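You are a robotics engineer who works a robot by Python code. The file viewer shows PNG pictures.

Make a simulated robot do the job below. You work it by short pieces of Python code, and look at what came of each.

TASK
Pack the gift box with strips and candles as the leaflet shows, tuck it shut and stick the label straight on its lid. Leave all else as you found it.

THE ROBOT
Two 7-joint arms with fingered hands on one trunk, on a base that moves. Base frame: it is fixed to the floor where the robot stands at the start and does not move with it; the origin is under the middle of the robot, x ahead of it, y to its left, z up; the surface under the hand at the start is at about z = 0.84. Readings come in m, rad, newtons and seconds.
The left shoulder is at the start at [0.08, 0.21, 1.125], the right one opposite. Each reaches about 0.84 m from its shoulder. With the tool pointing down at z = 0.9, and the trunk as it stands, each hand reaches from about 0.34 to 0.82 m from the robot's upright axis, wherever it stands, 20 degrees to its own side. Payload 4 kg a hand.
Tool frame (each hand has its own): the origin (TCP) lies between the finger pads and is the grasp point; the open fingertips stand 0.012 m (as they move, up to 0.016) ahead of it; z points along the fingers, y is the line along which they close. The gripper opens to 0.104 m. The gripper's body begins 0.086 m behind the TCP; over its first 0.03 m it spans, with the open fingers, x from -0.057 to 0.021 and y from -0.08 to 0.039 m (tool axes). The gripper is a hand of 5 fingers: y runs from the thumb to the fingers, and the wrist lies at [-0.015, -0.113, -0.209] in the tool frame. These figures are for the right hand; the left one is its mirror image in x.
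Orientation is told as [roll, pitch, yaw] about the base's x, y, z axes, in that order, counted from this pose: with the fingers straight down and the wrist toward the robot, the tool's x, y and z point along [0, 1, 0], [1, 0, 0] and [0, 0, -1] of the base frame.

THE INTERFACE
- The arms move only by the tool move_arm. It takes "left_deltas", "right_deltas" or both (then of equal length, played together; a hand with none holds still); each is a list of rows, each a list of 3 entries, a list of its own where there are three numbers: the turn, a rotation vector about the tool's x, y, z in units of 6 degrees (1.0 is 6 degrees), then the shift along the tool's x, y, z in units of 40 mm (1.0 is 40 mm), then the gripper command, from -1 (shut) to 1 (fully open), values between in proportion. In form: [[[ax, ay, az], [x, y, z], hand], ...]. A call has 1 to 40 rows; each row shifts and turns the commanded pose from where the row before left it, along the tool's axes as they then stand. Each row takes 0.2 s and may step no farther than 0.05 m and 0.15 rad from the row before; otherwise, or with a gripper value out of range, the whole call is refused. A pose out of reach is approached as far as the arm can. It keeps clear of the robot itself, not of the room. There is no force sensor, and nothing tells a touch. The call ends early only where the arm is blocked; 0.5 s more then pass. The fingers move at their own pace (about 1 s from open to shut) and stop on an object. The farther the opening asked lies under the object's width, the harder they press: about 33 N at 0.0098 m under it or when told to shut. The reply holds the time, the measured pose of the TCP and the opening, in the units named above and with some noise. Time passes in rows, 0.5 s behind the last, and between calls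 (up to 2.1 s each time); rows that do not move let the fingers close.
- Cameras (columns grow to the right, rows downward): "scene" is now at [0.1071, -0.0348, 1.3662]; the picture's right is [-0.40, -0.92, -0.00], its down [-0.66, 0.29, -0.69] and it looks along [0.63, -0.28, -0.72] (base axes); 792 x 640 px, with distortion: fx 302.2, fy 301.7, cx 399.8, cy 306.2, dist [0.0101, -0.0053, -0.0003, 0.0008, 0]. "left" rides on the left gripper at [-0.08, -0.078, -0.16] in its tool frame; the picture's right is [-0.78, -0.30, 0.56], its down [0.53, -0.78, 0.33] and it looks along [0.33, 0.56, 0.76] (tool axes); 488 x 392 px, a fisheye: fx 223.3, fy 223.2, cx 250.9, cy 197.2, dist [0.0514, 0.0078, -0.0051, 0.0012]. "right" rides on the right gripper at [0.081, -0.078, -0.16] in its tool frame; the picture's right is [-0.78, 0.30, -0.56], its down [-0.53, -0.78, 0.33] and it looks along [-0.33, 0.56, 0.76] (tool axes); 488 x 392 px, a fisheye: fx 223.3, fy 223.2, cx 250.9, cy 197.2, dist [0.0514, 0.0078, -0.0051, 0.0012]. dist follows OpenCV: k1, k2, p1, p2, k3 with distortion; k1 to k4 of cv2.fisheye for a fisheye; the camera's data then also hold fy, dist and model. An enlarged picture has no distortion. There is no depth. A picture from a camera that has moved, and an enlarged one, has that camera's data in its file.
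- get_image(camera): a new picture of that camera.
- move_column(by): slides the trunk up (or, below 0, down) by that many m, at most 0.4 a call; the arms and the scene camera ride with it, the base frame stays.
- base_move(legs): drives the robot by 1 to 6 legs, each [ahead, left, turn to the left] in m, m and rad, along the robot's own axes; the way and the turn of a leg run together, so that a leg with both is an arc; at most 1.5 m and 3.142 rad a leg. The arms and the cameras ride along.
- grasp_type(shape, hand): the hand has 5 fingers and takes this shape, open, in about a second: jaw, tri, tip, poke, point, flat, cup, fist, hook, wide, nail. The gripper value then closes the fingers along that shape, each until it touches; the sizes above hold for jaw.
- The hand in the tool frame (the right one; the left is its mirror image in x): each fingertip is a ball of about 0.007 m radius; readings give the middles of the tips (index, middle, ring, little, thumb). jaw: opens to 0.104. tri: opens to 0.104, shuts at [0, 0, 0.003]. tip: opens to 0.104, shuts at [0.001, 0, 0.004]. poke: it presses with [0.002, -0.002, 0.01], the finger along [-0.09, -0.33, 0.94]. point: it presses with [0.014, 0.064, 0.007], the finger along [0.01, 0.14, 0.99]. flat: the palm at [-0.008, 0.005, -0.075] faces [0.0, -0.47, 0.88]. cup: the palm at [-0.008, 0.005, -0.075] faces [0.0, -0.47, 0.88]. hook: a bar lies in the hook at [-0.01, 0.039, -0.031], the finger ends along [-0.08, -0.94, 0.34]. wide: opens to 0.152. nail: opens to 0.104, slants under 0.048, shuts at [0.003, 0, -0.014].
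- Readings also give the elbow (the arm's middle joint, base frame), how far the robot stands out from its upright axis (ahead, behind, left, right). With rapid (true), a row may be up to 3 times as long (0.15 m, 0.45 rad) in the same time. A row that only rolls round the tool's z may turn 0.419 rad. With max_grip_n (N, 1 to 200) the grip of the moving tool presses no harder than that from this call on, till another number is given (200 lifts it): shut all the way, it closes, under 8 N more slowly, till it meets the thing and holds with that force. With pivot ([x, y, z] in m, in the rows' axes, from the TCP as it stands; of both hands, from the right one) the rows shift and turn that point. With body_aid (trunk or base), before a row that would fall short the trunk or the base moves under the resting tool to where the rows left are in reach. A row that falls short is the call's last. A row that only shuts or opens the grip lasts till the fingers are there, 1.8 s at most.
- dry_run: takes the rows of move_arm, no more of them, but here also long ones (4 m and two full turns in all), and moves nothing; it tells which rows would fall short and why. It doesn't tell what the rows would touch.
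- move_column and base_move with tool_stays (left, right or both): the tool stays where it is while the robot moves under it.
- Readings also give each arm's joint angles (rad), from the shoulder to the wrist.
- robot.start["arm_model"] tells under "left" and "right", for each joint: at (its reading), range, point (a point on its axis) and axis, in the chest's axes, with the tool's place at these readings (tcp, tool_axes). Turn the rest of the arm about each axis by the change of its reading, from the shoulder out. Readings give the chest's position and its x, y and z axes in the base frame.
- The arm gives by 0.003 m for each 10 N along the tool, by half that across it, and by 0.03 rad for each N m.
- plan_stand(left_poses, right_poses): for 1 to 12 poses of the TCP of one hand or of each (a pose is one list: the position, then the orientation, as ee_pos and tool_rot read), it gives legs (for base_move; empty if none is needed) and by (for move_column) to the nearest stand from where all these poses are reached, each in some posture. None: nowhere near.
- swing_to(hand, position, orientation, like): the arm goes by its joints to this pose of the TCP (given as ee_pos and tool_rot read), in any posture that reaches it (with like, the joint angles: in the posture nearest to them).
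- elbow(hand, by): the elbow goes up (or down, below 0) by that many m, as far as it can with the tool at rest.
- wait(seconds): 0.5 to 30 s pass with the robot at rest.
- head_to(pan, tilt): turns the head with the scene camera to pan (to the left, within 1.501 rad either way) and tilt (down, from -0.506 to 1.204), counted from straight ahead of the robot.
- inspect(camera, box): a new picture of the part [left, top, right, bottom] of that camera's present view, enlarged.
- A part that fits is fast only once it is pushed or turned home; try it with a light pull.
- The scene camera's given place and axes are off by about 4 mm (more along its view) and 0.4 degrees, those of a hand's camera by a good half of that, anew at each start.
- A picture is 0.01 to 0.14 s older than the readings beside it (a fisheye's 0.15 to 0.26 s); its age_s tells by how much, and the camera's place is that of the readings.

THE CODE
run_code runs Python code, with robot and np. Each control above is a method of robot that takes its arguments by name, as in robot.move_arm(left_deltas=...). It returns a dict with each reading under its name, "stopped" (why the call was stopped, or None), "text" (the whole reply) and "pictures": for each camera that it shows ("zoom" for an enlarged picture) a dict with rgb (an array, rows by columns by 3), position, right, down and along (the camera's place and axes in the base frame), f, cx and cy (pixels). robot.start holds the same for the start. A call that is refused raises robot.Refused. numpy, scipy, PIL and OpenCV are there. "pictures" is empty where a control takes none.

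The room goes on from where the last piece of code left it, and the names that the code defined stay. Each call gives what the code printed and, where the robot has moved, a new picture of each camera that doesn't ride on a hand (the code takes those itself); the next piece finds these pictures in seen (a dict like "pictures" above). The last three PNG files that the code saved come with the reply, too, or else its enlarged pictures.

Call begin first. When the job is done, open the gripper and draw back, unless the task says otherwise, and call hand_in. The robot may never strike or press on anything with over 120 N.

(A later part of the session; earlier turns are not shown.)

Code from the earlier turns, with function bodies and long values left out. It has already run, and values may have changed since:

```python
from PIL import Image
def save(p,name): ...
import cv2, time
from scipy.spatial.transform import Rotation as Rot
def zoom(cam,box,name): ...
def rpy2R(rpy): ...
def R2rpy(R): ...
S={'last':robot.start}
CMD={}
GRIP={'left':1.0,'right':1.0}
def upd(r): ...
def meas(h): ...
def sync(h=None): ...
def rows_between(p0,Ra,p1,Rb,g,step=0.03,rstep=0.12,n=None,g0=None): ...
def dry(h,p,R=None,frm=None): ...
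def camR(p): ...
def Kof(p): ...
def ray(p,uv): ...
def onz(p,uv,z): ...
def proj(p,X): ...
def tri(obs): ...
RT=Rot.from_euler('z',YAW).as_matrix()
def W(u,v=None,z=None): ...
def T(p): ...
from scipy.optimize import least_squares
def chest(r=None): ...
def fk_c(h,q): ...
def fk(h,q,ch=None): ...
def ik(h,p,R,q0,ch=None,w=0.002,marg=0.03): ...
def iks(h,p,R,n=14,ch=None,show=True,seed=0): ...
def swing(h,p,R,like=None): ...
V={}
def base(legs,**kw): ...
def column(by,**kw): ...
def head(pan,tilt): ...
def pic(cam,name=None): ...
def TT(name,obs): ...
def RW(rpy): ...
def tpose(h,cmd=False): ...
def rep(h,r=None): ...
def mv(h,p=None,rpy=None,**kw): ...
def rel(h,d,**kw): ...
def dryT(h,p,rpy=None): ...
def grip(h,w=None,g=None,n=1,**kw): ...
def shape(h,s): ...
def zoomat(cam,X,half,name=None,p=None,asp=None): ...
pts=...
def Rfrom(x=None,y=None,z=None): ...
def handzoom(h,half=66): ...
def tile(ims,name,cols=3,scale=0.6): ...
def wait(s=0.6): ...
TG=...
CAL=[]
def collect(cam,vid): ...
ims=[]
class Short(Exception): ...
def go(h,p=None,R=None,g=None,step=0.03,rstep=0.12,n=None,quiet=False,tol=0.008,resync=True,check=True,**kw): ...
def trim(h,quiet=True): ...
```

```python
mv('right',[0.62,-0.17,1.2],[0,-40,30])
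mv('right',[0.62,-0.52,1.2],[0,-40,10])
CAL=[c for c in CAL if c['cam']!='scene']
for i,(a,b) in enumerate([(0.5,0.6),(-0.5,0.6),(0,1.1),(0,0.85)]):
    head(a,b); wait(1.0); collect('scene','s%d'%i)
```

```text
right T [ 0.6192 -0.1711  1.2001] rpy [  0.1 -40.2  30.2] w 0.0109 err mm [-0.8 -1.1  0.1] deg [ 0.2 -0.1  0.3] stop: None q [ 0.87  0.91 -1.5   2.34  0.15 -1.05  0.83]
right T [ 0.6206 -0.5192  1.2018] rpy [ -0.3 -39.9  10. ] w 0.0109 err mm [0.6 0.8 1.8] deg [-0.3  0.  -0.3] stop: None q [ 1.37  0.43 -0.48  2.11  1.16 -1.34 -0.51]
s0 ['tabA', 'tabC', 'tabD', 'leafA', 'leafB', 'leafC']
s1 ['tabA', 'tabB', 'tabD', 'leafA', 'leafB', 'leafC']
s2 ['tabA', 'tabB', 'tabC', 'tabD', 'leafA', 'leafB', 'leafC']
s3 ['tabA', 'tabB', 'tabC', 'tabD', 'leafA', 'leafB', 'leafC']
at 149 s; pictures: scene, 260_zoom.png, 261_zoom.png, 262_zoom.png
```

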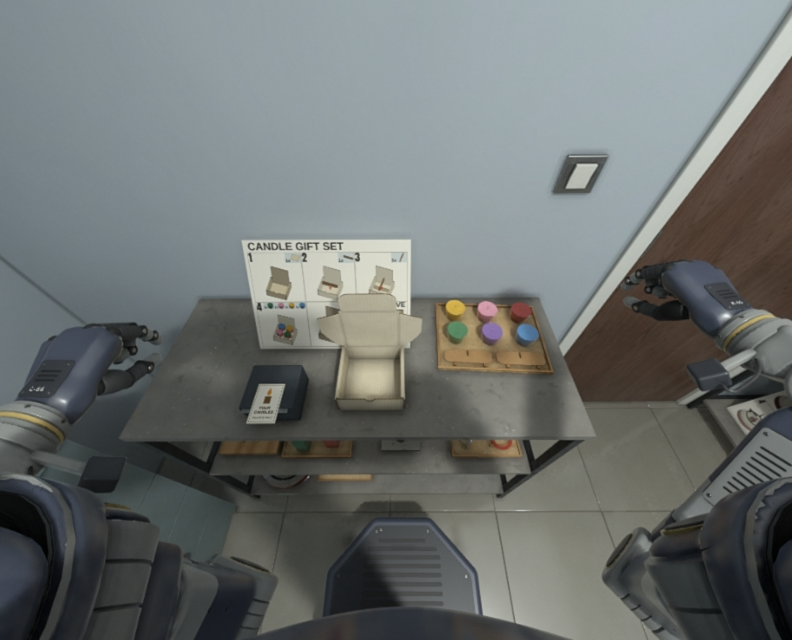

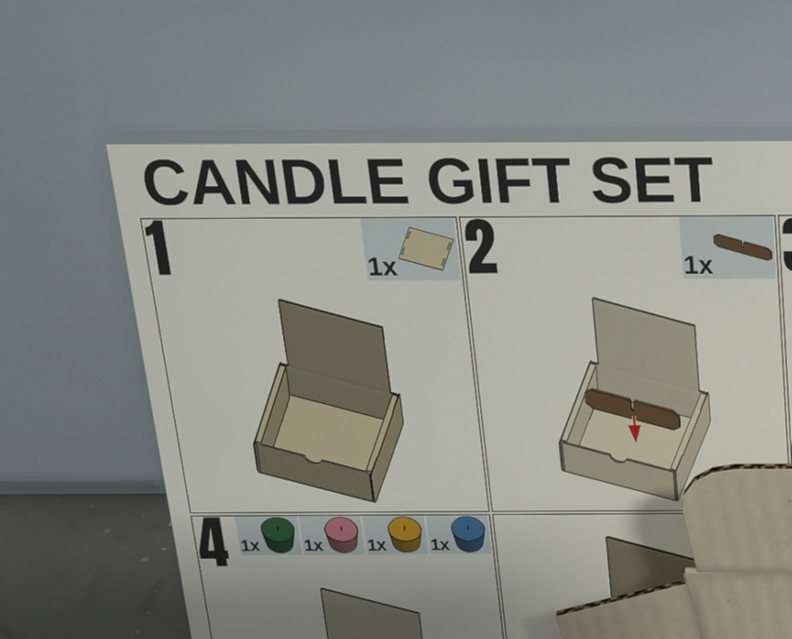

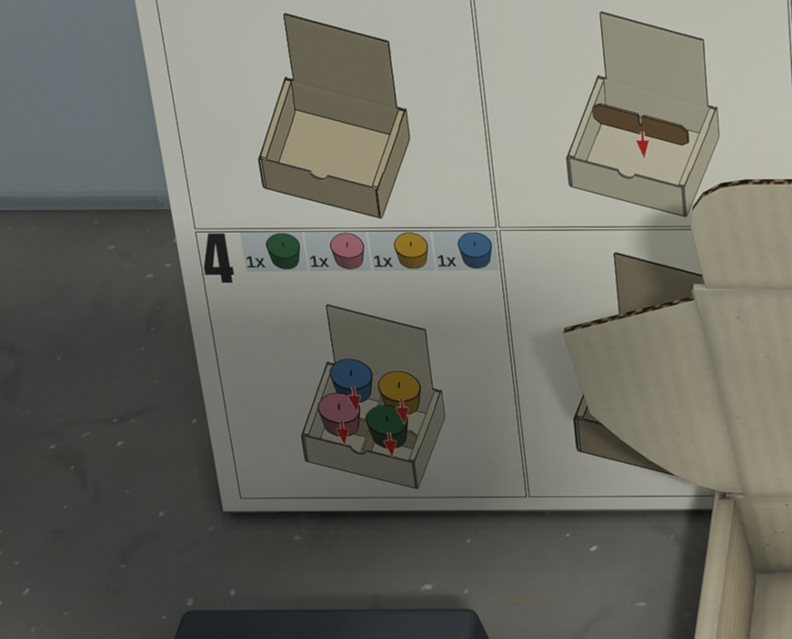

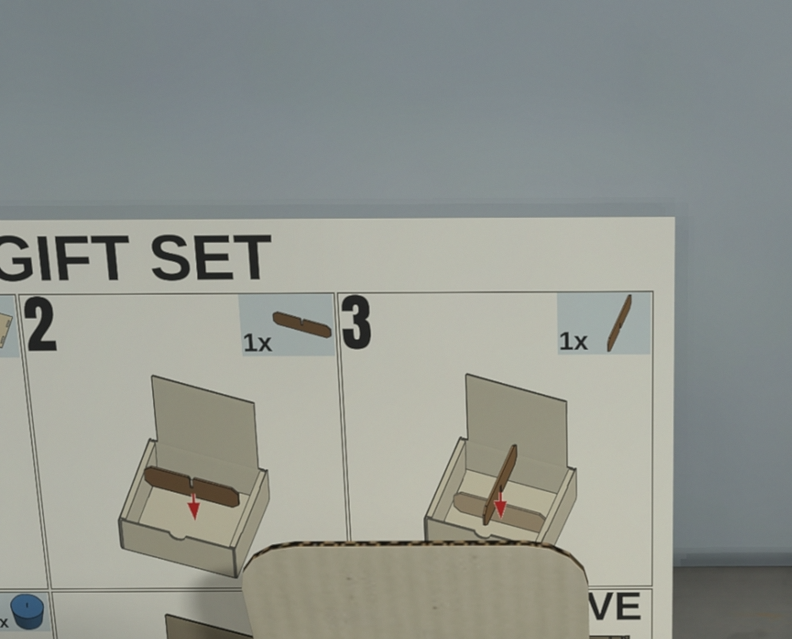

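```python
PL={'tab':(W([0,0,0.84]),W([1,0,0]),W([0,1,0])),'leaf':(W([0.753,0,0.84]),W([0.49,0,0.8717]),W([0,1,0]))}
def rect(z,k,res=0.0005):
    X,pl,rad=TG[k]; o,a,b=PL[pl]; c=W(X); ca=np.dot(c-o,a); cb=np.dot(c-o,b); n=int(2*rad*1.15/res)
    ii,jj=np.mgrid[0:n,0:n]; A=ca+(n/2-ii)*res; B=cb+(n/2-jj)*res
    P=o+A[...,None]*a+B[...,None]*b
    uv=proj(z,P.reshape(-1,3)).reshape(n,n,2).astype('float32')
    g=cv2.cvtColor(np.asarray(z['rgb']).astype('uint8'),cv2.COLOR_RGB2GRAY)
    im=cv2.remap(g,uv[...,0],uv[...,1],cv2.INTER_LINEAR,borderValue=0)
    m=cv2.remap(np.full_like(g,255),uv[...,0],uv[...,1],cv2.INTER_NEAREST,borderValue=0)
    Pt=P@RT
    if pl=='tab':
        m[(Pt[...,0]<0.515)]=0; m[(Pt[...,0]>0.672)&(Pt[...,1]<-0.245)]=0; m[(Pt[...,0]>0.57)&(Pt[...,1]>-0.17)&(Pt[...,1]<0.003)]=0
    else:
        m[(Pt[...,2]>1.11)|(Pt[...,1]>0.245)|(Pt[...,1]<-0.182)]=0
    return im,m,uv
for c in CAL: c['im'],c['m'],c['uv']=rect(c['z'],c['k'])
tile([np.dstack([c['im']*(c['m']>0)]*3) for c in CAL if c['k']=='tabA'],'t1.png',4,0.7)
tile([np.dstack([c['im']*(c['m']>0)]*3) for c in CAL if c['k']=='leafB'],'t2.png',4,0.7)
```

```text
at 149 s; pictures: t1.png, t2.png
```

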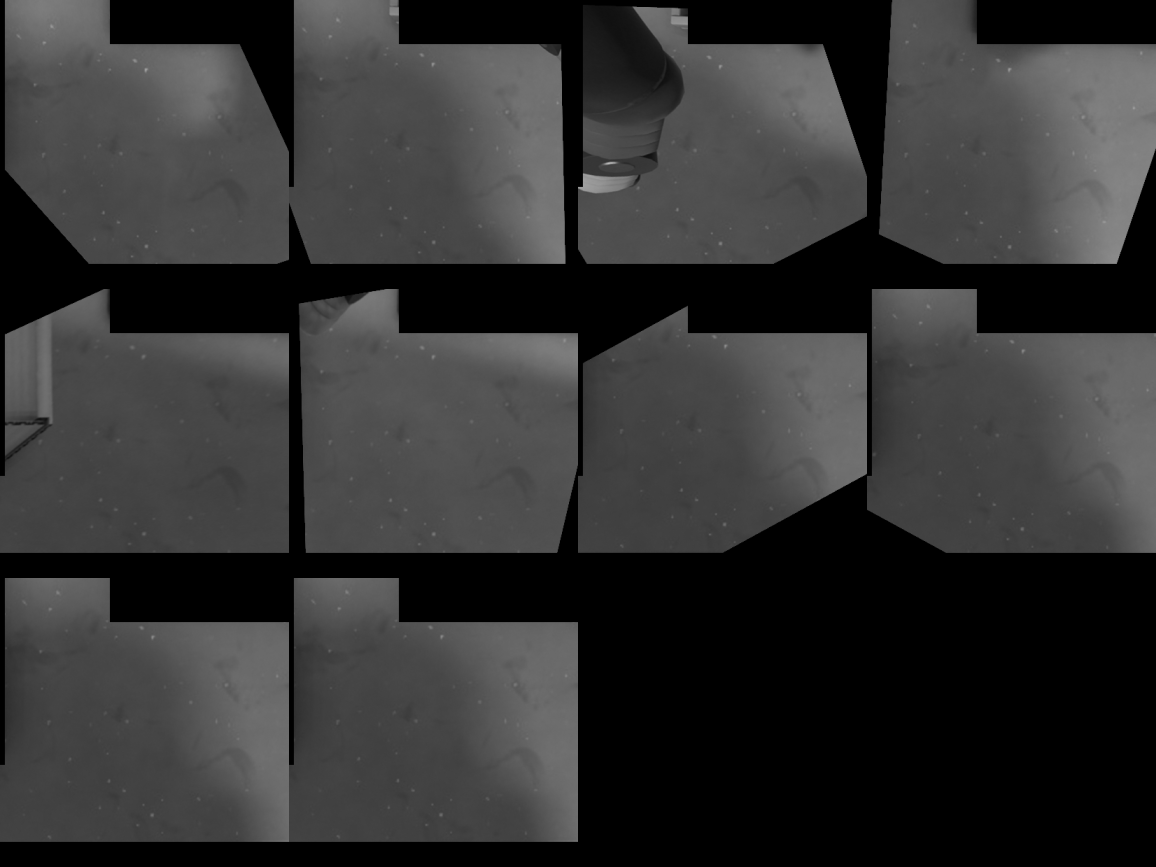

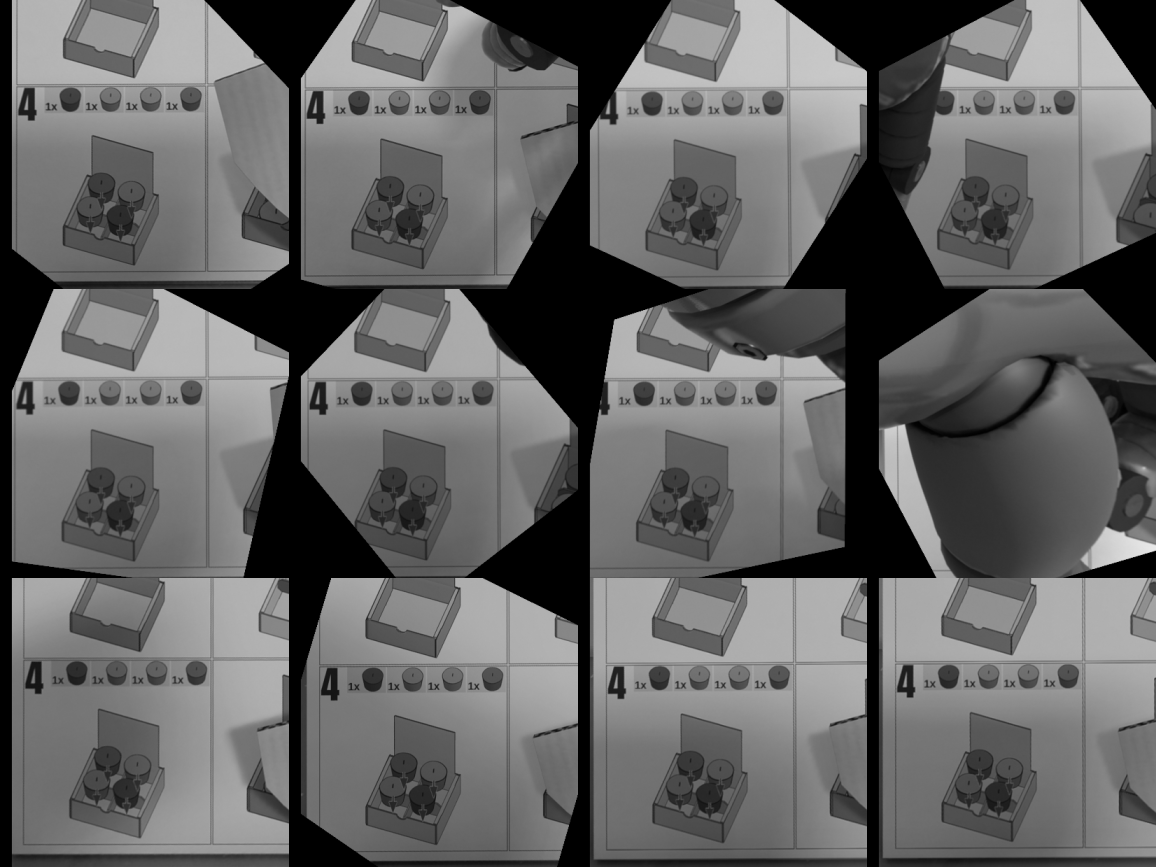

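```python
def hp(im,m):
    f=im.astype('float32'); return cv2.GaussianBlur(f,(0,0),1.0)-cv2.GaussianBlur(f,(0,0),6)
OBS=[];PTS=[]
for k in TG:
    cs=[c for c in CAL if c['k']==k]; ref=[c for c in cs if c['vid']=='s3'][0]
    F=hp(ref['im'],ref['m']); mm=cv2.erode(ref['m'],np.ones((51,51),'uint8'),borderValue=0)
    fe=cv2.goodFeaturesToTrack(F,30,0.01,22,mask=mm,blockSize=7)
    if fe is None: continue
    fe=fe.reshape(-1,2).astype(int); base_id=len(PTS)
    for x,y in fe: PTS.append(dict(k=k,pl=ref['pl'],uv=ref['uv'][y,x]))
    for j,(x,y) in enumerate(fe): OBS.append((ref,base_id+j,ref['uv'][y,x].astype(float)))
    for c in cs:
        if c is ref: continue
        G=hp(c['im'],c['m']); me=cv2.erode(c['m'],np.ones((41,41),'uint8'),borderValue=0); got=[]
        for j,(x,y) in enumerate(fe):
            r=16;s=26; x0,y0=max(0,x-r-s),max(0,y-r-s)
            res=cv2.matchTemplate(G[y0:y+r+s+1,x0:x+r+s+1],F[y-r:y+r+1,x-r:x+r+1],cv2.TM_CCOEFF_NORMED)
            _,mx,_,(a,b)=cv2.minMaxLoc(res)
            if mx<0.8 or not(0<a<res.shape[1]-1 and 0<b<res.shape[0]-1): continue
            dx=0.5*(res[b,a-1]-res[b,a+1])/(res[b,a-1]-2*mx+res[b,a+1]); dy=0.5*(res[b-1,a]-res[b+1,a])/(res[b-1,a]-2*mx+res[b+1,a])
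            px,py=x0+a+r+dx,y0+b+r+dy
            if me[int(py),int(px)]==0: continue
            got.append((j,px,py,px-x,py-y))
        if len(got)<4: continue
        g=np.array(got); med=np.median(g[:,3:],0); g=g[np.linalg.norm(g[:,3:]-med,axis=1)<4]
        if len(g)<4: continue
        for j,px,py,_,_ in g:
            uv=[cv2.getRectSubPix(np.ascontiguousarray(c['uv'][...,i]),(1,1),(float(px),float(py)))[0,0] for i in (0,1)]
            OBS.append((c,base_id+int(j),np.array(uv,float)))
print(len(PTS),len(OBS))
vids=sorted({o[0]['vid'] for o in OBS}); cams=['scene','left','right']
oi=np.array([o[1] for o in OBS]); ov=np.array([vids.index(o[0]['vid']) for o in OBS]); oc=np.array([cams.index(o[0]['cam']) for o in OBS])
oR=np.array([camR(o[0]['z']) for o in OBS]); oP=np.array([o[0]['z']['position'] for o in OBS],float)
od=np.array([np.r_[(o[2]-[o[0]['z']['cx'],o[0]['z']['cy']])/o[0]['z']['f'],1] for o in OBS]); opl=np.array([PTS[i]['pl']=='leaf' for i in oi])
print({v:int((ov==i).sum()) for i,v in enumerate(vids)})
def resid(x,full=False):
    cc=x[:18].reshape(3,6); pl=x[18:24]; vv=x[24:].reshape(-1,6)
    d=Rot.from_rotvec(cc[oc,3:]+vv[ov,3:]).apply(od); d=np.einsum('nij,nj->ni',oR,d); o=oP+np.einsum('nij,nj->ni',oR,cc[oc,:3]+vv[ov,:3])
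    out=[]
    n0=np.array([0,0,1.])+pl[1]*W([1,0,0])+pl[2]*W([0,1,0]); c0=W([0.62,-0.1,0.84+pl[0]])
    n1=W([-0.8717,0,0.49]); c1=W([0.83,0.05,0.977])+pl[3]*n1; n1=n1+pl[4]*PL['leaf'][1]+pl[5]*PL['leaf'][2]
    N=np.where(opl[:,None],n1,n0); C=np.where(opl[:,None],c1,c0)
    X=o+d*(((C-o)*N).sum(1)/(d*N).sum(1))[:,None]
    M=np.zeros((len(PTS),3)); np.add.at(M,oi,X); M/=np.maximum(np.bincount(oi,minlength=len(PTS)),1)[:,None]
    e=(X-M[oi])
    if full: return e
    return np.r_[e.ravel()/0.0003,(cc/[.004,.004,.005,.007,.007,.007]).ravel(),pl[1:3]/0.001,(vv/[.0003,.0003,.0003,.0015,.0015,.0015]).ravel()]
x0=np.zeros(24+6*len(vids)); print('before rms mm',1000*np.sqrt((resid(x0,True)**2).sum(1).mean()))
s=least_squares(resid,x0,loss='soft_l1',x_scale=0.001,max_nfev=30); x=s.x
print('after',1000*np.sqrt((resid(x,True)**2).sum(1).mean()),1000*np.median(np.linalg.norm(resid(x,True),axis=1)))
sd=np.sqrt(np.diag(np.linalg.inv(s.jac.T@s.jac)))
print(np.round(x[:18].reshape(3,6)*1000,2)); print(np.round(sd[:18].reshape(3,6)*1000,2)); print(x[18:24]*1000,sd[18:24]*1000); print(np.round(x[24:].reshape(-1,6)*1000,1))
```

```text
173 1248
{'l0': 79, 'l1': 79, 'l2': 64, 'l3': 55, 'l4': 67, 'l5': 46, 'r0': 32, 'r1': 46, 'r2': 19, 'r3': 24, 'r4': 70, 'r5': 67, 's0': 141, 's1': 128, 's2': 158, 's3': 173}
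before rms mm 4.251021160564832
after 0.13135485105480324 0.06530601417773012
[[-2.41  1.5  -2.51 -3.46 -4.94 -0.37]
 [-1.09 -1.23 -1.48  3.51 -0.48  1.46]
 [ 1.09 -2.18 -1.49 -0.7  -2.22  2.3 ]]
[[0.52 0.53 0.51 1.04 1.   1.05]
 [0.39 0.59 0.39 0.99 1.   0.98]
 [0.46 0.51 0.42 1.02 1.09 1.02]]
[ 2.2967 -0.5335  0.4691 10.1574 11.3819 -3.7922] [0.7383 0.8777 0.7014 0.5246 0.9087 0.8813]
[[ 0.1 -0.1 -0.1  1.6  0.5 -0.8]
 [ 0.4 -0.1 -0.7  0.1  1.8 -1.5]
 [ 0.1 -0.1  1.1 -0.7 -0.8 -0.1]
 [ 0.   0.1  0.5 -1.2 -0.4  0.4]
 [-0.2  2.5  0.1 -0.4 -0.2  0.8]
 [-0.2 -0.1 -0.4  1.1 -0.4  1.1]
 [-0.  -0.1  0.1  1.1  0.9  2.7]
 [-0.7  0.1  0.  -0.5 -0.8  0.3]
 [-0.1 -0.1  0.1 -0.1 -0.4 -0.2]
 [ 0.1  0.   1.1  0.3  2.4 -0.2]
 [ 0.3  0.4 -0.5 -0.4 -0.6 -0.8]
 [ 0.  -0.2 -1.  -0.3 -0.6 -0.4]
 [ 0.2 -0.2  0.3 -0.1  0.4 -0.5]
 [-0.3  0.2 -0.1 -0.2 -0.4  0.6]
 [-0.1  0.1 -0.2  0.1  0.1 -0. ]
 [ 0.1 -0.   0.   0.1 -0.2 -0.1]]
at 149 s; pictures: none, as the robot has not moved
```

```python
CC={c:x[:18].reshape(3,6)[i].copy() for i,c in enumerate(cams)}
def fix(p,cam):
    if p.get('fixed'): return p
    p=dict(p); R=camR(p); p['position']=np.array(p['position'],float)+R@CC[cam][:3]; R=R@Rot.from_rotvec(CC[cam][3:]).as_matrix()
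    p['right'],p['down'],p['along']=R.T; p['fixed']=True; return p
def pic(cam,name=None):
    p=fix(robot.get_image(camera=cam)['pictures'][cam],cam)
    if name: save(p,name)
    return p
def zoom(cam,box,name=None):
    p=fix(robot.inspect(camera=cam,box=[int(b) for b in box])['pictures']['zoom'],cam)
    if name: save(p,name)
    return p
def zoomat(cam,X,half,name=None,p=None):
    p=p or pic(cam); c=proj(p,W(X))[0]; H,Wd=p['rgb'].shape[:2]; hy=half*H/Wd if cam=='scene' else half
    c=np.clip(c,[half,hy],[Wd-half,H-hy])
    return zoom(cam,np.round([c[0]-half,c[1]-hy,c[0]+half,c[1]+hy]),name)
for k in V: V[k]=fix(V[k],'right' if k in('c_r','c_s1r') else 'scene')
def TT(name,obs):
    X,e=tri(obs); print(name,T(X),[float(a) for a in e]); return T(X)
def OZ(p,uv,z): return T(onz(p,uv,z))
A=V['c_s1r'];B=V['c_s1']
for a,b in pts: TT('s1',[(A,a),(B,b)])
TT('rim corner',[(A,(305,29)),(B,(67,381))]);TT('rim inner',[(A,(312,46)),(B,(80,370))]);TT('batten',[(A,(281,104)),(B,(159,364))])
TT('green',[(A,(467,176)),(B,(184,158))]);TT('purple',[(A,(376,394)),(B,(393,166))])
A=V['a_box'];B=V['b_box'];AL=V['a_boxlow']
TT('front bot L',[(AL,(152,538)),(B,(250,582))]);TT('front bot R',[(AL,(600,518)),(B,(549,581))])
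TT('front top L',[(AL,(147,410)),(B,(230,525))]);TT('front top R',[(AL,(629,390)),(B,(551,524))])
TT('back top L',[(AL,(131,139)),(B,(262,291))]);TT('back top R',[(AL,(550,125)),(B,(547,291))])
A=V['a_tray'];B=V['b_tray']
for n,a,b in [('yellow',(154,202),(168,151)),('pink',(333,202),(355,159)),('green',(192,293),(179,277)),('blue',(582,291),(586,289)),('slot1 end',(266,422),(238,422)),('slot2 end',(560,420),(542,433))]:
    TT(n,[(A,a),(B,b)])
```

```text
s1 [ 0.6973 -0.273   0.8566] [1.0, 1.0]
s1 [ 0.7086 -0.2647  0.8576] [0.2, 0.2]
s1 [ 0.73   -0.2667  0.8536] [0.9, 0.9]
s1 [ 0.7384 -0.2757  0.8543] [0.3, 0.3]
s1 [ 0.7324 -0.3862  0.8571] [1.6, 1.6]
s1 [ 0.7239 -0.3943  0.8531] [1.0, 1.0]
s1 [ 0.7012 -0.3917  0.8596] [0.5, 0.5]
s1 [ 0.6927 -0.3831  0.8554] [0.2, 0.2]
s1 [ 0.7153 -0.3273  0.8561] [0.0, 0.0]
s1 [ 0.715  -0.331   0.8567] [0.2, 0.2]
rim corner [ 0.6824 -0.2462  0.8509] [0.3, 0.3]
rim inner [ 0.6892 -0.2529  0.8485] [0.0, 0.0]
batten [ 0.6901 -0.288   0.8521] [0.2, 0.2]
green [ 0.7838 -0.3046  0.8815] [2.0, 2.0]
purple [ 0.7793 -0.403   0.8797] [0.4, 0.4]
front bot L [0.571  0.0019 0.8408] [0.0, 0.0]
front bot R [ 0.5711 -0.156   0.8416] [0.1, 0.1]
front top L [0.569  0.0022 0.906 ] [0.2, 0.2]
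front top R [ 0.5697 -0.1564  0.9058] [0.2, 0.2]
back top L [0.7146 0.0036 0.9052] [0.4, 0.4]
back top R [ 0.7152 -0.1555  0.9045] [0.2, 0.2]
yellow [ 0.8663 -0.3099  0.8809] [0.1, 0.1]
pink [ 0.8606 -0.4042  0.8809] [0.2, 0.2]
green [ 0.7804 -0.305   0.8834] [0.4, 0.4]
blue [ 0.7745 -0.4991  0.8811] [0.2, 0.2]
slot1 end [ 0.7164 -0.3295  0.8534] [0.0, 0.0]
slot2 end [ 0.71   -0.4703  0.8535] [0.0, 0.0]
at 149 s; pictures: none, as the robot has not moved
```

```python
shape('right','tri'); grip('right',0.05)
mv('right',[0.68,-0.40,1.02],[0,-10,-2.7])
mv('right',[0.7145,-0.350,0.92],[0,0,-2.7]); trim('right',False)
V['d1']=zoomat('right',[0.715,-0.33,0.856],75,'z1.png')
V['d2']=zoomat('scene',[0.715,-0.33,0.87],66,'z2.png')
```

```text
right tri 0.0931 [[0.0078, 0.057, 0.0035], [-0.009, 0.0525, 0.0044], [-0.0249, -0.0068, -0.0549], [-0.0359, -0.0077, -0.0617], [-0.0002, -0.0586, 0.0024]]
right T [ 0.6206 -0.519   1.2019] rpy [ -0.4 -40.   10. ] w 0.0471 err mm [0.6 1.  1.9] deg [-0.3 -0.  -0.3] stop: None q [ 1.37  0.43 -0.48  2.11  1.16 -1.34 -0.51]
right T [ 0.6795 -0.3987  1.0193] rpy [  0.4 -10.   -2.9] w 0.0497 err mm [-0.5  1.3 -0.7] deg [ 0.4  0.  -0.1] stop: None q [ 0.91  0.28 -0.85  1.94  0.18 -1.3   0.09]
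right T [ 0.7148 -0.3535  0.9196] rpy [-0.3  0.1 -2.8] w 0.0497 err mm [ 0.3 -3.5 -0.4] deg [-0.3  0.1 -0.1] stop: None q [ 0.67  0.39 -0.87  1.56  0.11 -1.19  0.3 ]
right T [ 0.7147 -0.3495  0.9203] rpy [ 0.2  0.2 -2.7] w 0.0497 err mm [0.2 0.5 0.3] deg [0.2 0.2 0. ] stop: None q [ 0.66  0.39 -0.87  1.56  0.11 -1.19  0.31]
at 156 s; pictures: scene, z1.png, z2.png
```

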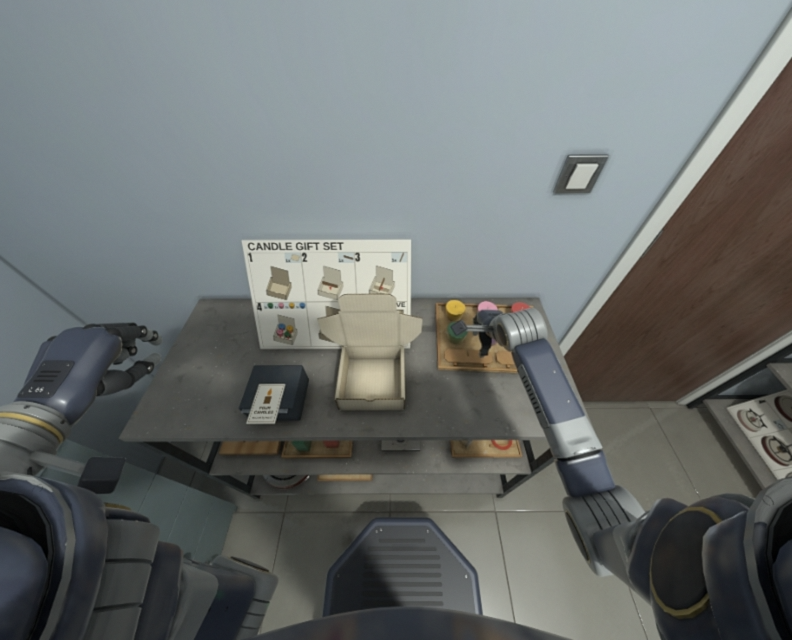

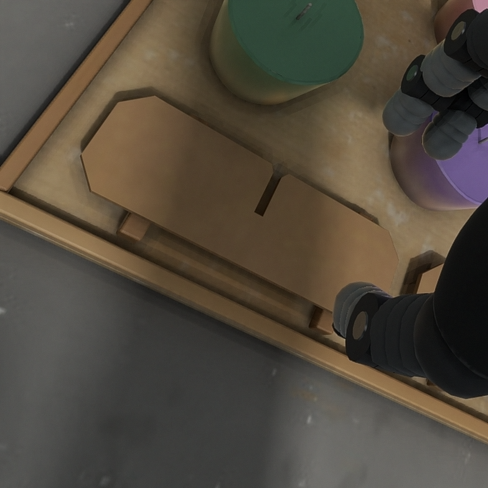

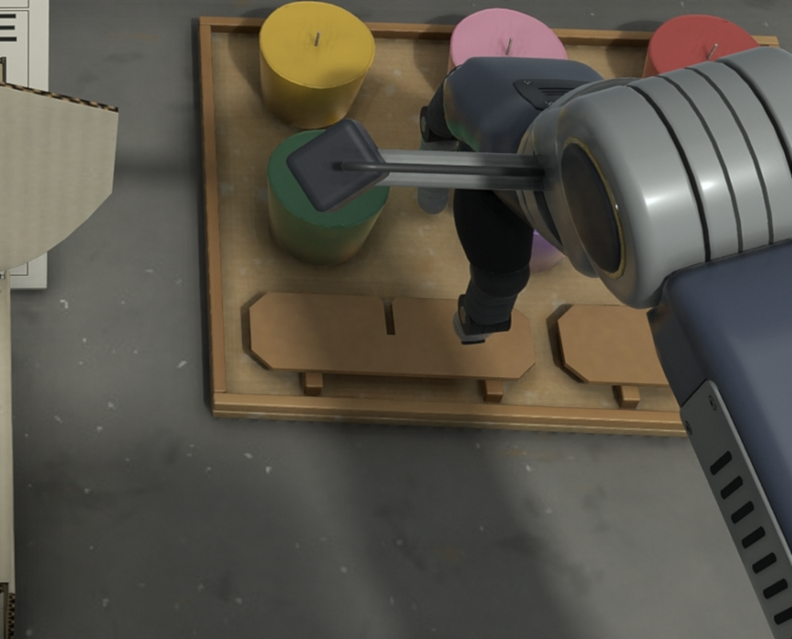

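```python
A=V['d1'];B=V['d2'];C=V['c_s1r']
TT('c1',[(A,(91,191)),(B,(272,369)),(C,(313,79))])
TT('c2',[(A,(82,153)),(B,(250,345)),(C,(342,73))])
TT('c3',[(A,(117,103)),(B,(250,310)),(C,(382,91))])
TT('c4',[(A,(156,96)),(B,(267,292)),(C,(390,111))])
TT('slot a',[(A,(255,212)),(B,(386,334)),(C,(298,192))])
TT('slot b',[(A,(263,216)),(B,(395,335)),(C,(294,199))])
TT('batten',[(A,(120,230)),(B,(304,387)),(C,(281,104))])
TT('rim in',[(A,(8,192)),(B,(225,392)),(C,(312,46))])
SL,SW,ST=0.129,0.041,0.0035
def strip_pts():
    a,b,c=SL/2,SW/2,0.010; s=0.002
    return np.array([(-a+c,-b),(-a,-b+c),(-a,b-c),(-a+c,b),(-s-0.002,b),(-s,b-0.003),(-s,0),(s,0),(s,b-0.003),(s+0.002,b),(a-c,b),(a,b-c),(a,-b+c),(a-c,-b)])
def strip3(c,R,side=0):
    q=strip_pts(); return np.array(c)+np.c_[q,np.full(len(q),side*ST/2)]@np.array(R).T
def tips(h):
    p,R=tpose(h); return p+np.array(S['last'][h+'_fingertips'])@R.T
def draw(z,polys=(),balls=(),name=None,sc=1.6,closed=True,crop=None):
    im=cv2.resize(np.asarray(z['rgb']).astype('uint8'),None,fx=sc,fy=sc,interpolation=cv2.INTER_CUBIC)
    f=lambda X: ((proj(z,W(np.array(X)))+0.5)*sc-0.5)
    cols=[(0,255,0),(255,0,0),(0,255,255),(255,255,0),(255,0,255)]
    for i,P in enumerate(polys): cv2.polylines(im,[np.round(f(P)*16).astype('int32')],closed,cols[i%5],1,cv2.LINE_AA,4)
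    for X in balls:
        d=np.dot(W(X)-z['position'],z['along']); c=f(X)[0]
        if d>0.01: cv2.circle(im,tuple(np.round(c*16).astype(int)),int(16*sc*z['f']*0.0075/d),(255,255,0),1,cv2.LINE_AA,4)
    if name: Image.fromarray(im).save(name)
    return im
Rf=RT.T@RW([0,0,-2.7])
tp=tips('right')[[0,1,4]]
draw(A,[strip3([0.7155,-0.329,0.856],Rf)],tp,'z1.png');draw(B,[strip3([0.7155,-0.329,0.856],Rf)],tp,'z2.png',1.3)
```

```text
c1 [ 0.6973 -0.2715  0.8554] [2.3, 2.0, 0.5]
c2 [ 0.7082 -0.2631  0.8563] [2.8, 1.7, 1.2]
c3 [ 0.7301 -0.2646  0.8523] [3.3, 2.4, 1.0]
c4 [ 0.7387 -0.2741  0.8536] [2.5, 1.5, 1.1]
slot a [ 0.7156 -0.3262  0.8536] [2.1, 1.5, 0.9]
slot b [ 0.7154 -0.3299  0.8534] [2.2, 1.7, 0.7]
batten [ 0.6903 -0.2865  0.8505] [2.6, 1.4, 1.4]
rim in [ 0.6888 -0.251   0.8483] [3.2, 1.6, 1.8]
at 156 s; pictures: z1.png, z2.png
```

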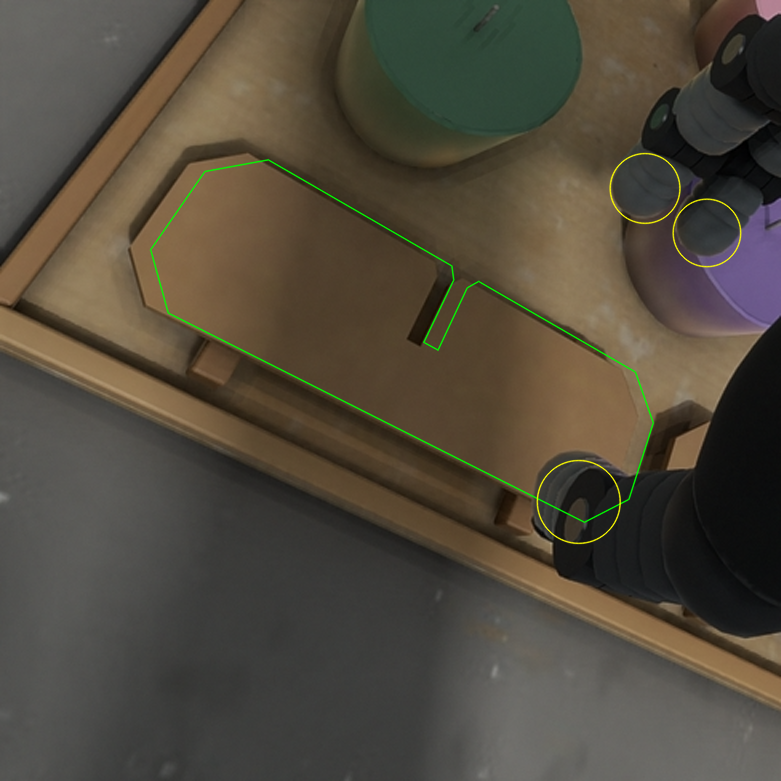

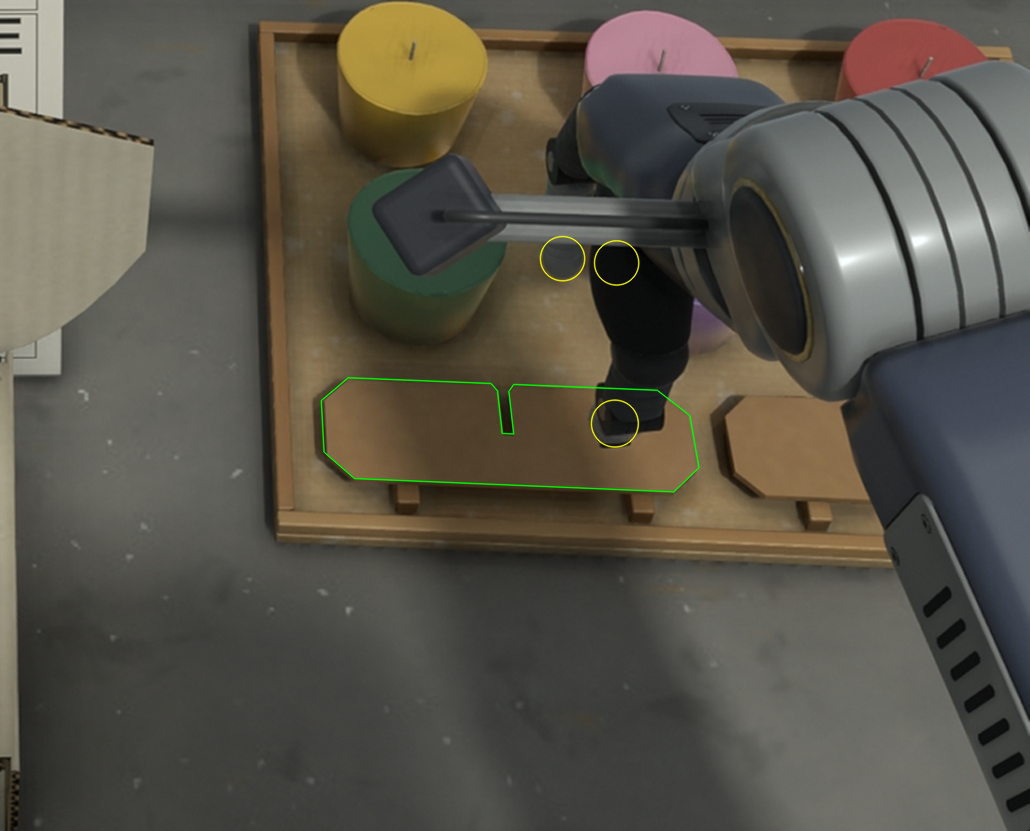

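```python
def trim(h,quiet=True):
    wait(0.5); go(h,resync='force',quiet=True); r=wait(0.7)
    if not quiet: rep(h)
    return r
wait(1.0); rep('right')
A=V['d1']=zoomat('right',[0.715,-0.33,0.856],75)
draw(A,[strip3([0.7155,-0.329,0.856],Rf)],tips('right')[[0,1,4]],'z1.png')
o=iks('left',W([0.58,-0.22,0.93]),RW([0,-50,-75]),n=10)
```

```text
right T [ 0.7146 -0.3496  0.9202] rpy [ 0.2  0.2 -2.7] w 0.0497 err mm [0.1 0.4 0.2] deg [0.2 0.2 0. ] stop: None q [ 0.66  0.39 -0.87  1.56  0.12 -1.19  0.31]
 margin 0.88 [-0.21  0.04  0.03  1.31 -1.53  1.13  1.35] elbow [ 0.25 -0.03  1.02]
 margin 0.87 [-0.31  0.04  0.14  1.31  1.61 -1.13 -1.79] elbow [ 0.25 -0.03  1.02]
 margin 0.86 [-0.7   0.04  0.54  1.31 -1.55  1.15  1.35] elbow [ 0.25 -0.03  1.02]
 margin 0.85 [-0.91  0.05  0.77  1.31 -1.57  1.16  1.35] elbow [ 0.24 -0.03  1.03]
 margin 0.46 [-1.41  0.4   1.75  1.31  1.11 -1.51 -1.88] elbow [ 0.21 -0.15  1.05]
 margin 0.23 [ 0.58  1.03 -2.33  1.31  0.85  0.74  0.15] elbow [0.51 0.04 1.18]
 margin 0.19 [ 0.71  0.9  -2.19  1.31 -2.67 -0.64 -2.79] elbow [0.48 0.07 1.15]
 margin 0.03 [ 0.76  0.85 -2.14  1.31 -2.83 -0.61 -2.69] elbow [0.46 0.08 1.13]
 margin 0.03 [ 1.84 -0.59 -1.23  1.31  0.85 -1.68 -1.99] elbow [ 0.22 -0.2   1.08]
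 margin 0.03 [ 0.6   1.01 -2.32  1.31 -2.33 -0.73 -2.97] elbow [0.51 0.05 1.18]
at 157 s; pictures: scene, z1.png
```

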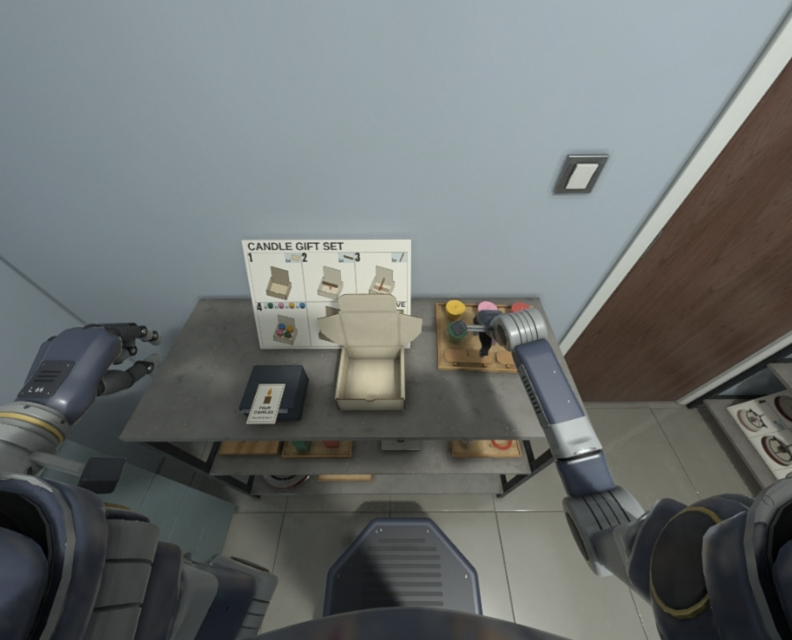

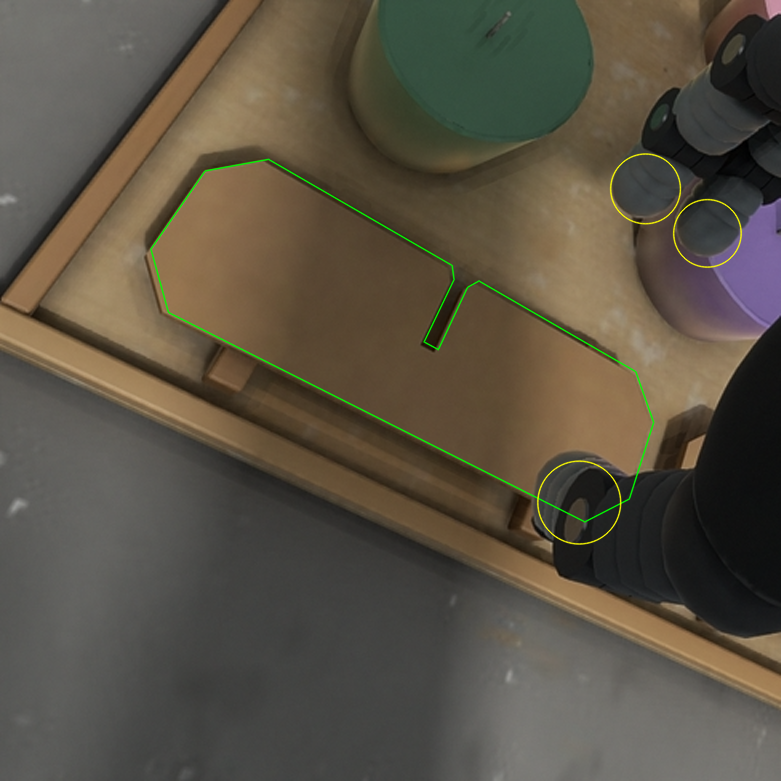

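```python
mv('right',[0.7145,-0.350,0.875],step=0.015); trim('right')
mv('right',[0.7145,-0.350,0.862],step=0.005); wait(0.7); rep('right'); print(tips('right')[[0,1,4]])
A=zoomat('right',[0.715,-0.34,0.856],65)
draw(A,[strip3([0.7155,-0.329,0.856],Rf)],[],'z1.png')
```

```text
right T [ 0.7155 -0.3483  0.8744] rpy [ 0.1 -0.2 -2.8] w 0.0497 err mm [ 1.   1.7 -0.6] deg [ 0.  -0.2 -0.1] stop: None q [ 0.68  0.34 -0.91  1.45  0.08 -1.04  0.31]
right T [ 0.7132 -0.3485  0.8644] rpy [ 0.2  0.3 -2.6] w 0.0496 err mm [-1.3  1.5  2.4] deg [0.2 0.3 0.1] stop: None q [ 0.69  0.33 -0.91  1.43  0.08 -1.02  0.31]
right T [ 0.7134 -0.3485  0.8649] rpy [ 0.2  0.5 -2.8] w 0.0502 err mm [-1.1  1.5  2.9] deg [ 0.3  0.5 -0.1] stop: None q [ 0.68  0.33 -0.91  1.43  0.08 -1.02  0.31]
[[ 0.7455 -0.341   0.8612]
 [ 0.7446 -0.3593  0.8599]
 [ 0.6801 -0.347   0.8623]]
at 162 s; pictures: scene, z1.png
```

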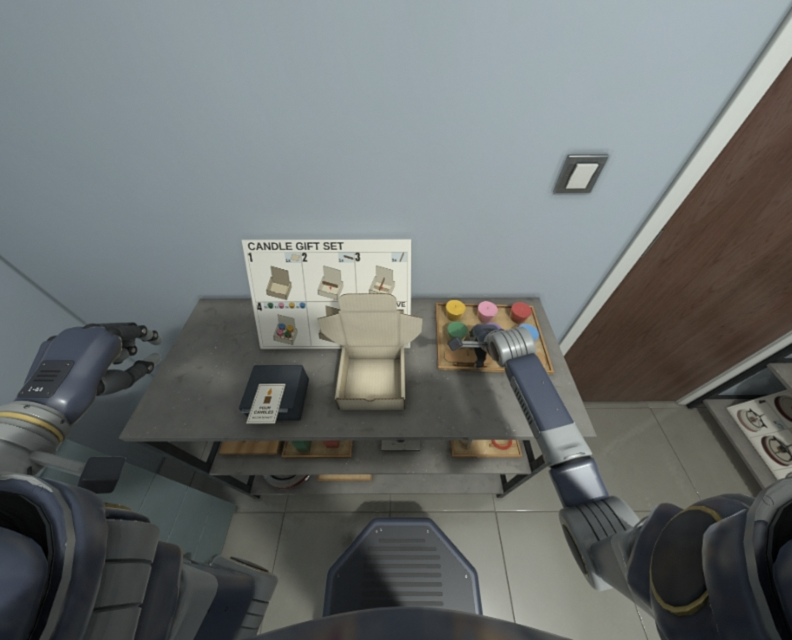

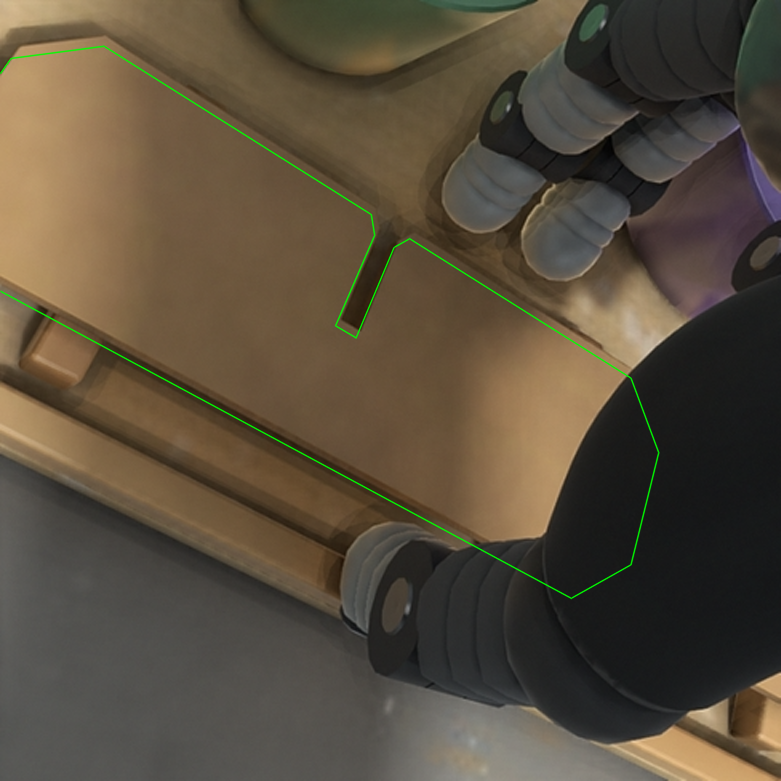

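```python
def probe(h,d,n,**kw):
    for i in range(n):
        go(h,CMD[h][0]+W(d),resync=False,quiet=True,check=False,**kw); wait(0.5); rep(h)
probe('right',[0,0,0.004],2)
probe('right',[0,0,-0.002],4)
```

```text
right T [ 0.7127 -0.35    0.8667] rpy [ 0.2  0.4 -2.8] w 0.0504 err mm [-1.8  0.   0.7] deg [ 0.2  0.4 -0.1] stop: None q [ 0.69  0.33 -0.91  1.44  0.08 -1.03  0.3 ]
right T [ 0.7125 -0.3492  0.8697] rpy [ 0.2  0.4 -2.8] w 0.0504 err mm [-2.   0.8 -0.3] deg [ 0.2  0.4 -0.1] stop: None q [ 0.69  0.34 -0.91  1.44  0.08 -1.04  0.3 ]
right T [ 0.712  -0.3502  0.8687] rpy [ 0.2  0.4 -2.8] w 0.0504 err mm [-2.5 -0.2  0.7] deg [ 0.2  0.4 -0.1] stop: None q [ 0.69  0.33 -0.91  1.44  0.08 -1.03  0.3 ]
right T [ 0.7131 -0.3507  0.8665] rpy [ 0.1  0.4 -2.8] w 0.0504 err mm [-1.4 -0.7  0.5] deg [ 0.1  0.4 -0.1] stop: None q [ 0.69  0.33 -0.9   1.44  0.08 -1.03  0.3 ]
right T [ 0.7119 -0.3498  0.8648] rpy [ 0.1  0.4 -2.8] w 0.0504 err mm [-2.6  0.2  0.8] deg [ 0.1  0.4 -0.1] stop: None q [ 0.69  0.33 -0.9   1.43  0.08 -1.02  0.3 ]
right T [ 0.7121 -0.3494  0.8634] rpy [ 0.2  0.5 -2.6] w 0.0504 err mm [-2.4  0.6  1.4] deg [0.2 0.5 0.1] stop: None q [ 0.68  0.33 -0.9   1.43  0.08 -1.02  0.3 ]
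at 168 s; pictures: scene
```

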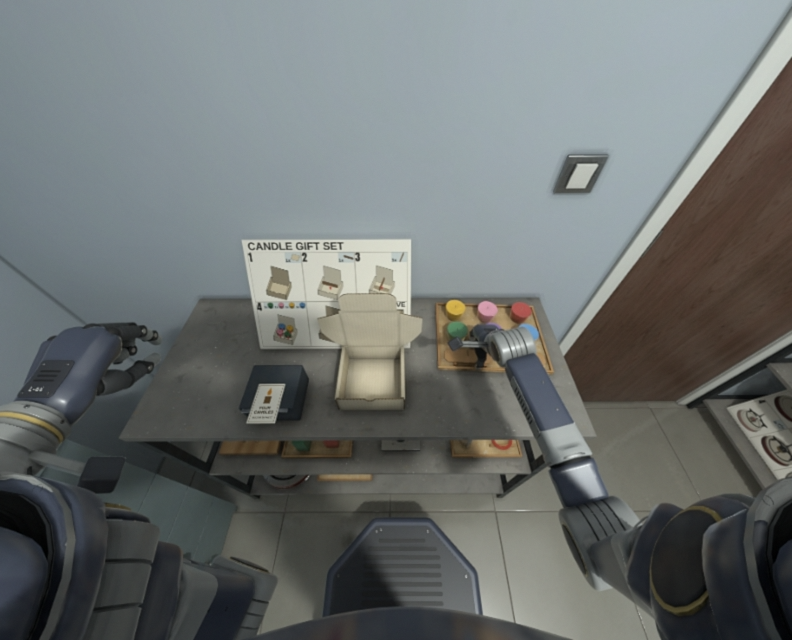

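```python
def fine(h,p=None,rpy=None,k=0.6,w=0.6,quiet=False,**kw):
    """move with the tracked command pulled part of the way to the measured pose (free air only)"""
    pt,Rt=CMD[h]; pm,Rm=meas(h)
    P=pt if p is None else W(p); R=Rt if rpy is None else RW(rpy)
    CMD[h]=(pt+k*(pm-pt),Rot.from_rotvec(k*Rot.from_matrix(Rm@Rt.T).as_rotvec()).as_matrix()@Rt)
    r=go(h,P,R,resync=False,quiet=True,**kw)
    if w: r=wait(w)
    if not quiet: rep(h)
    return r
fine('right',[0.720,-0.350,0.8625],k=0.8,step=0.004)
fine('right',[0.7265,-0.350,0.8620],k=0,step=0.003)
print(tips('right')[[0,1,4]])
A=zoomat('right',[0.72,-0.34,0.856],65)
draw(A,[strip3([0.7155,-0.329,0.856],Rf)],[],'z1.png')
```

```text
right T [ 0.7204 -0.3496  0.8609] rpy [ 0.1  0.2 -2.6] w 0.0478 err mm [ 0.4  0.4 -1.6] deg [0.1 0.2 0.1] stop: None q [ 0.66  0.35 -0.9   1.39  0.09 -1.    0.31]
right T [ 0.7265 -0.3492  0.8603] rpy [-0.1 -0.1 -2.6] w 0.0502 err mm [-0.   0.8 -1.7] deg [-0.1 -0.1  0.1] stop: None q [ 0.65  0.37 -0.9   1.37  0.09 -0.99  0.33]
[[ 0.7586 -0.3415  0.8568]
 [ 0.7577 -0.3599  0.8556]
 [ 0.6935 -0.3478  0.8569]]
at 171 s; pictures: scene, z1.png
```

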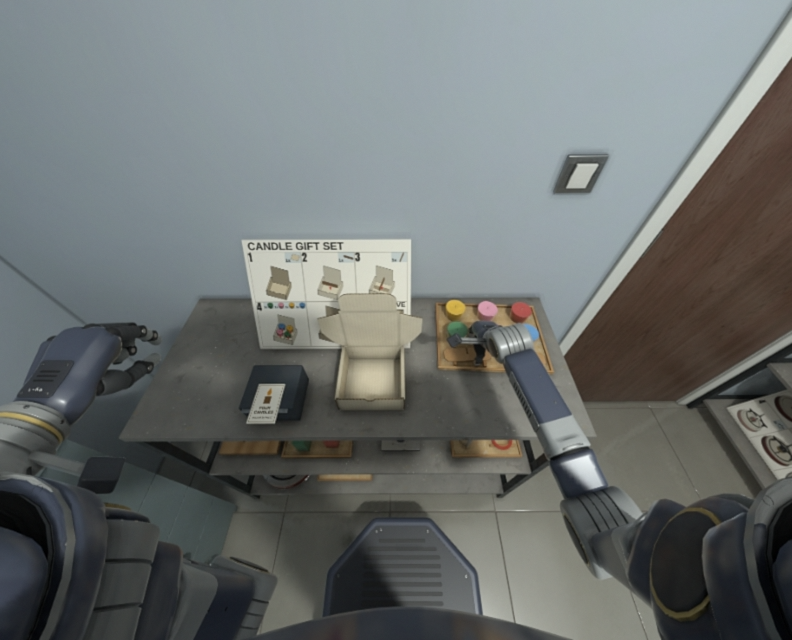

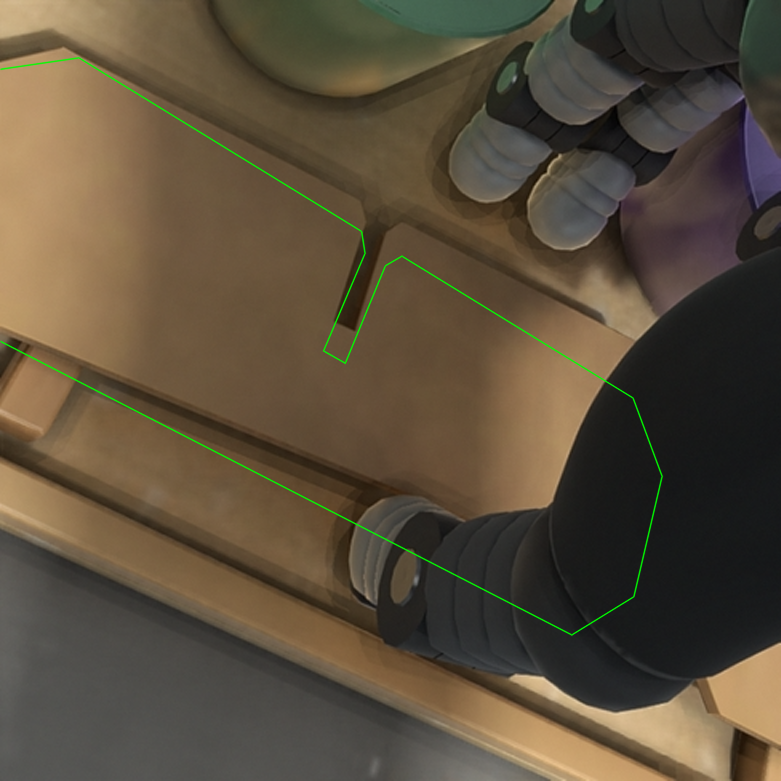

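```python
fine('right',[0.7255,-0.350,0.8578],k=0.7,step=0.003)
print(tips('right')[[0,1,4]])
fine('right',[0.7235,-0.350,0.8578],k=0,g=2*0.043/0.104-1,w=0)
grip('right',g=-1,max_grip_n=7); wait(0.6); print(S['last']['right_fingertips'],S['last']['right_gripper_width'])
A=zoomat('right',[0.72,-0.34,0.856],65,'z0.png')
fine('right',[0.7215,-0.350,0.885],k=0,step=0.006); print(S['last']['right_fingertips'])
A=zoomat('right',[0.72,-0.335,0.88],85,'z1.png')
```

```text
right T [ 0.7266 -0.3499  0.8575] rpy [-0.1 -0.1 -2.6] w 0.0502 err mm [ 1.1  0.1 -0.3] deg [-0.1 -0.1  0.1] stop: None q [ 0.65  0.37 -0.9   1.37  0.09 -0.98  0.32]
[[ 0.7587 -0.3423  0.854 ]
 [ 0.7579 -0.3607  0.8528]
 [ 0.6937 -0.3486  0.8541]]
right T [ 0.7233 -0.3513  0.8574] rpy [-0.1 -0.1 -2.6] w 0.0403 err mm [-0.2 -1.3 -0.4] deg [-0.1 -0.1  0.1] stop: None q [ 0.65  0.36 -0.9   1.37  0.09 -0.98  0.32]
right T [ 0.7231 -0.351   0.8579] rpy [-0.1 -0.1 -2.6] w 0.0376 err mm [-0.4 -1.   0.1] deg [-0.1 -0.1  0.1] stop: None q [ 0.65  0.36 -0.9   1.37  0.09 -0.98  0.32]
[[0.0097, 0.026, 0.0037], [-0.0085, 0.0273, 0.0041], [-0.0246, -0.0062, -0.0637], [-0.0361, -0.0074, -0.0692], [-0.0001, -0.0237, 0.0027]] 0.0376
right T [ 0.7211 -0.3501  0.8842] rpy [-0.1 -0.1 -2.6] w 0.0376 err mm [-0.4 -0.1 -0.8] deg [-0.1 -0.1  0.1] stop: None q [ 0.66  0.37 -0.88  1.46  0.1  -1.07  0.31]
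[[0.0097, 0.026, 0.0037], [-0.0085, 0.0273, 0.0041], [-0.0247, -0.0049, -0.0652], [-0.0362, -0.0059, -0.0697], [-0.0001, -0.0237, 0.0027]]
at 177 s; pictures: scene, z0.png, z1.png
```

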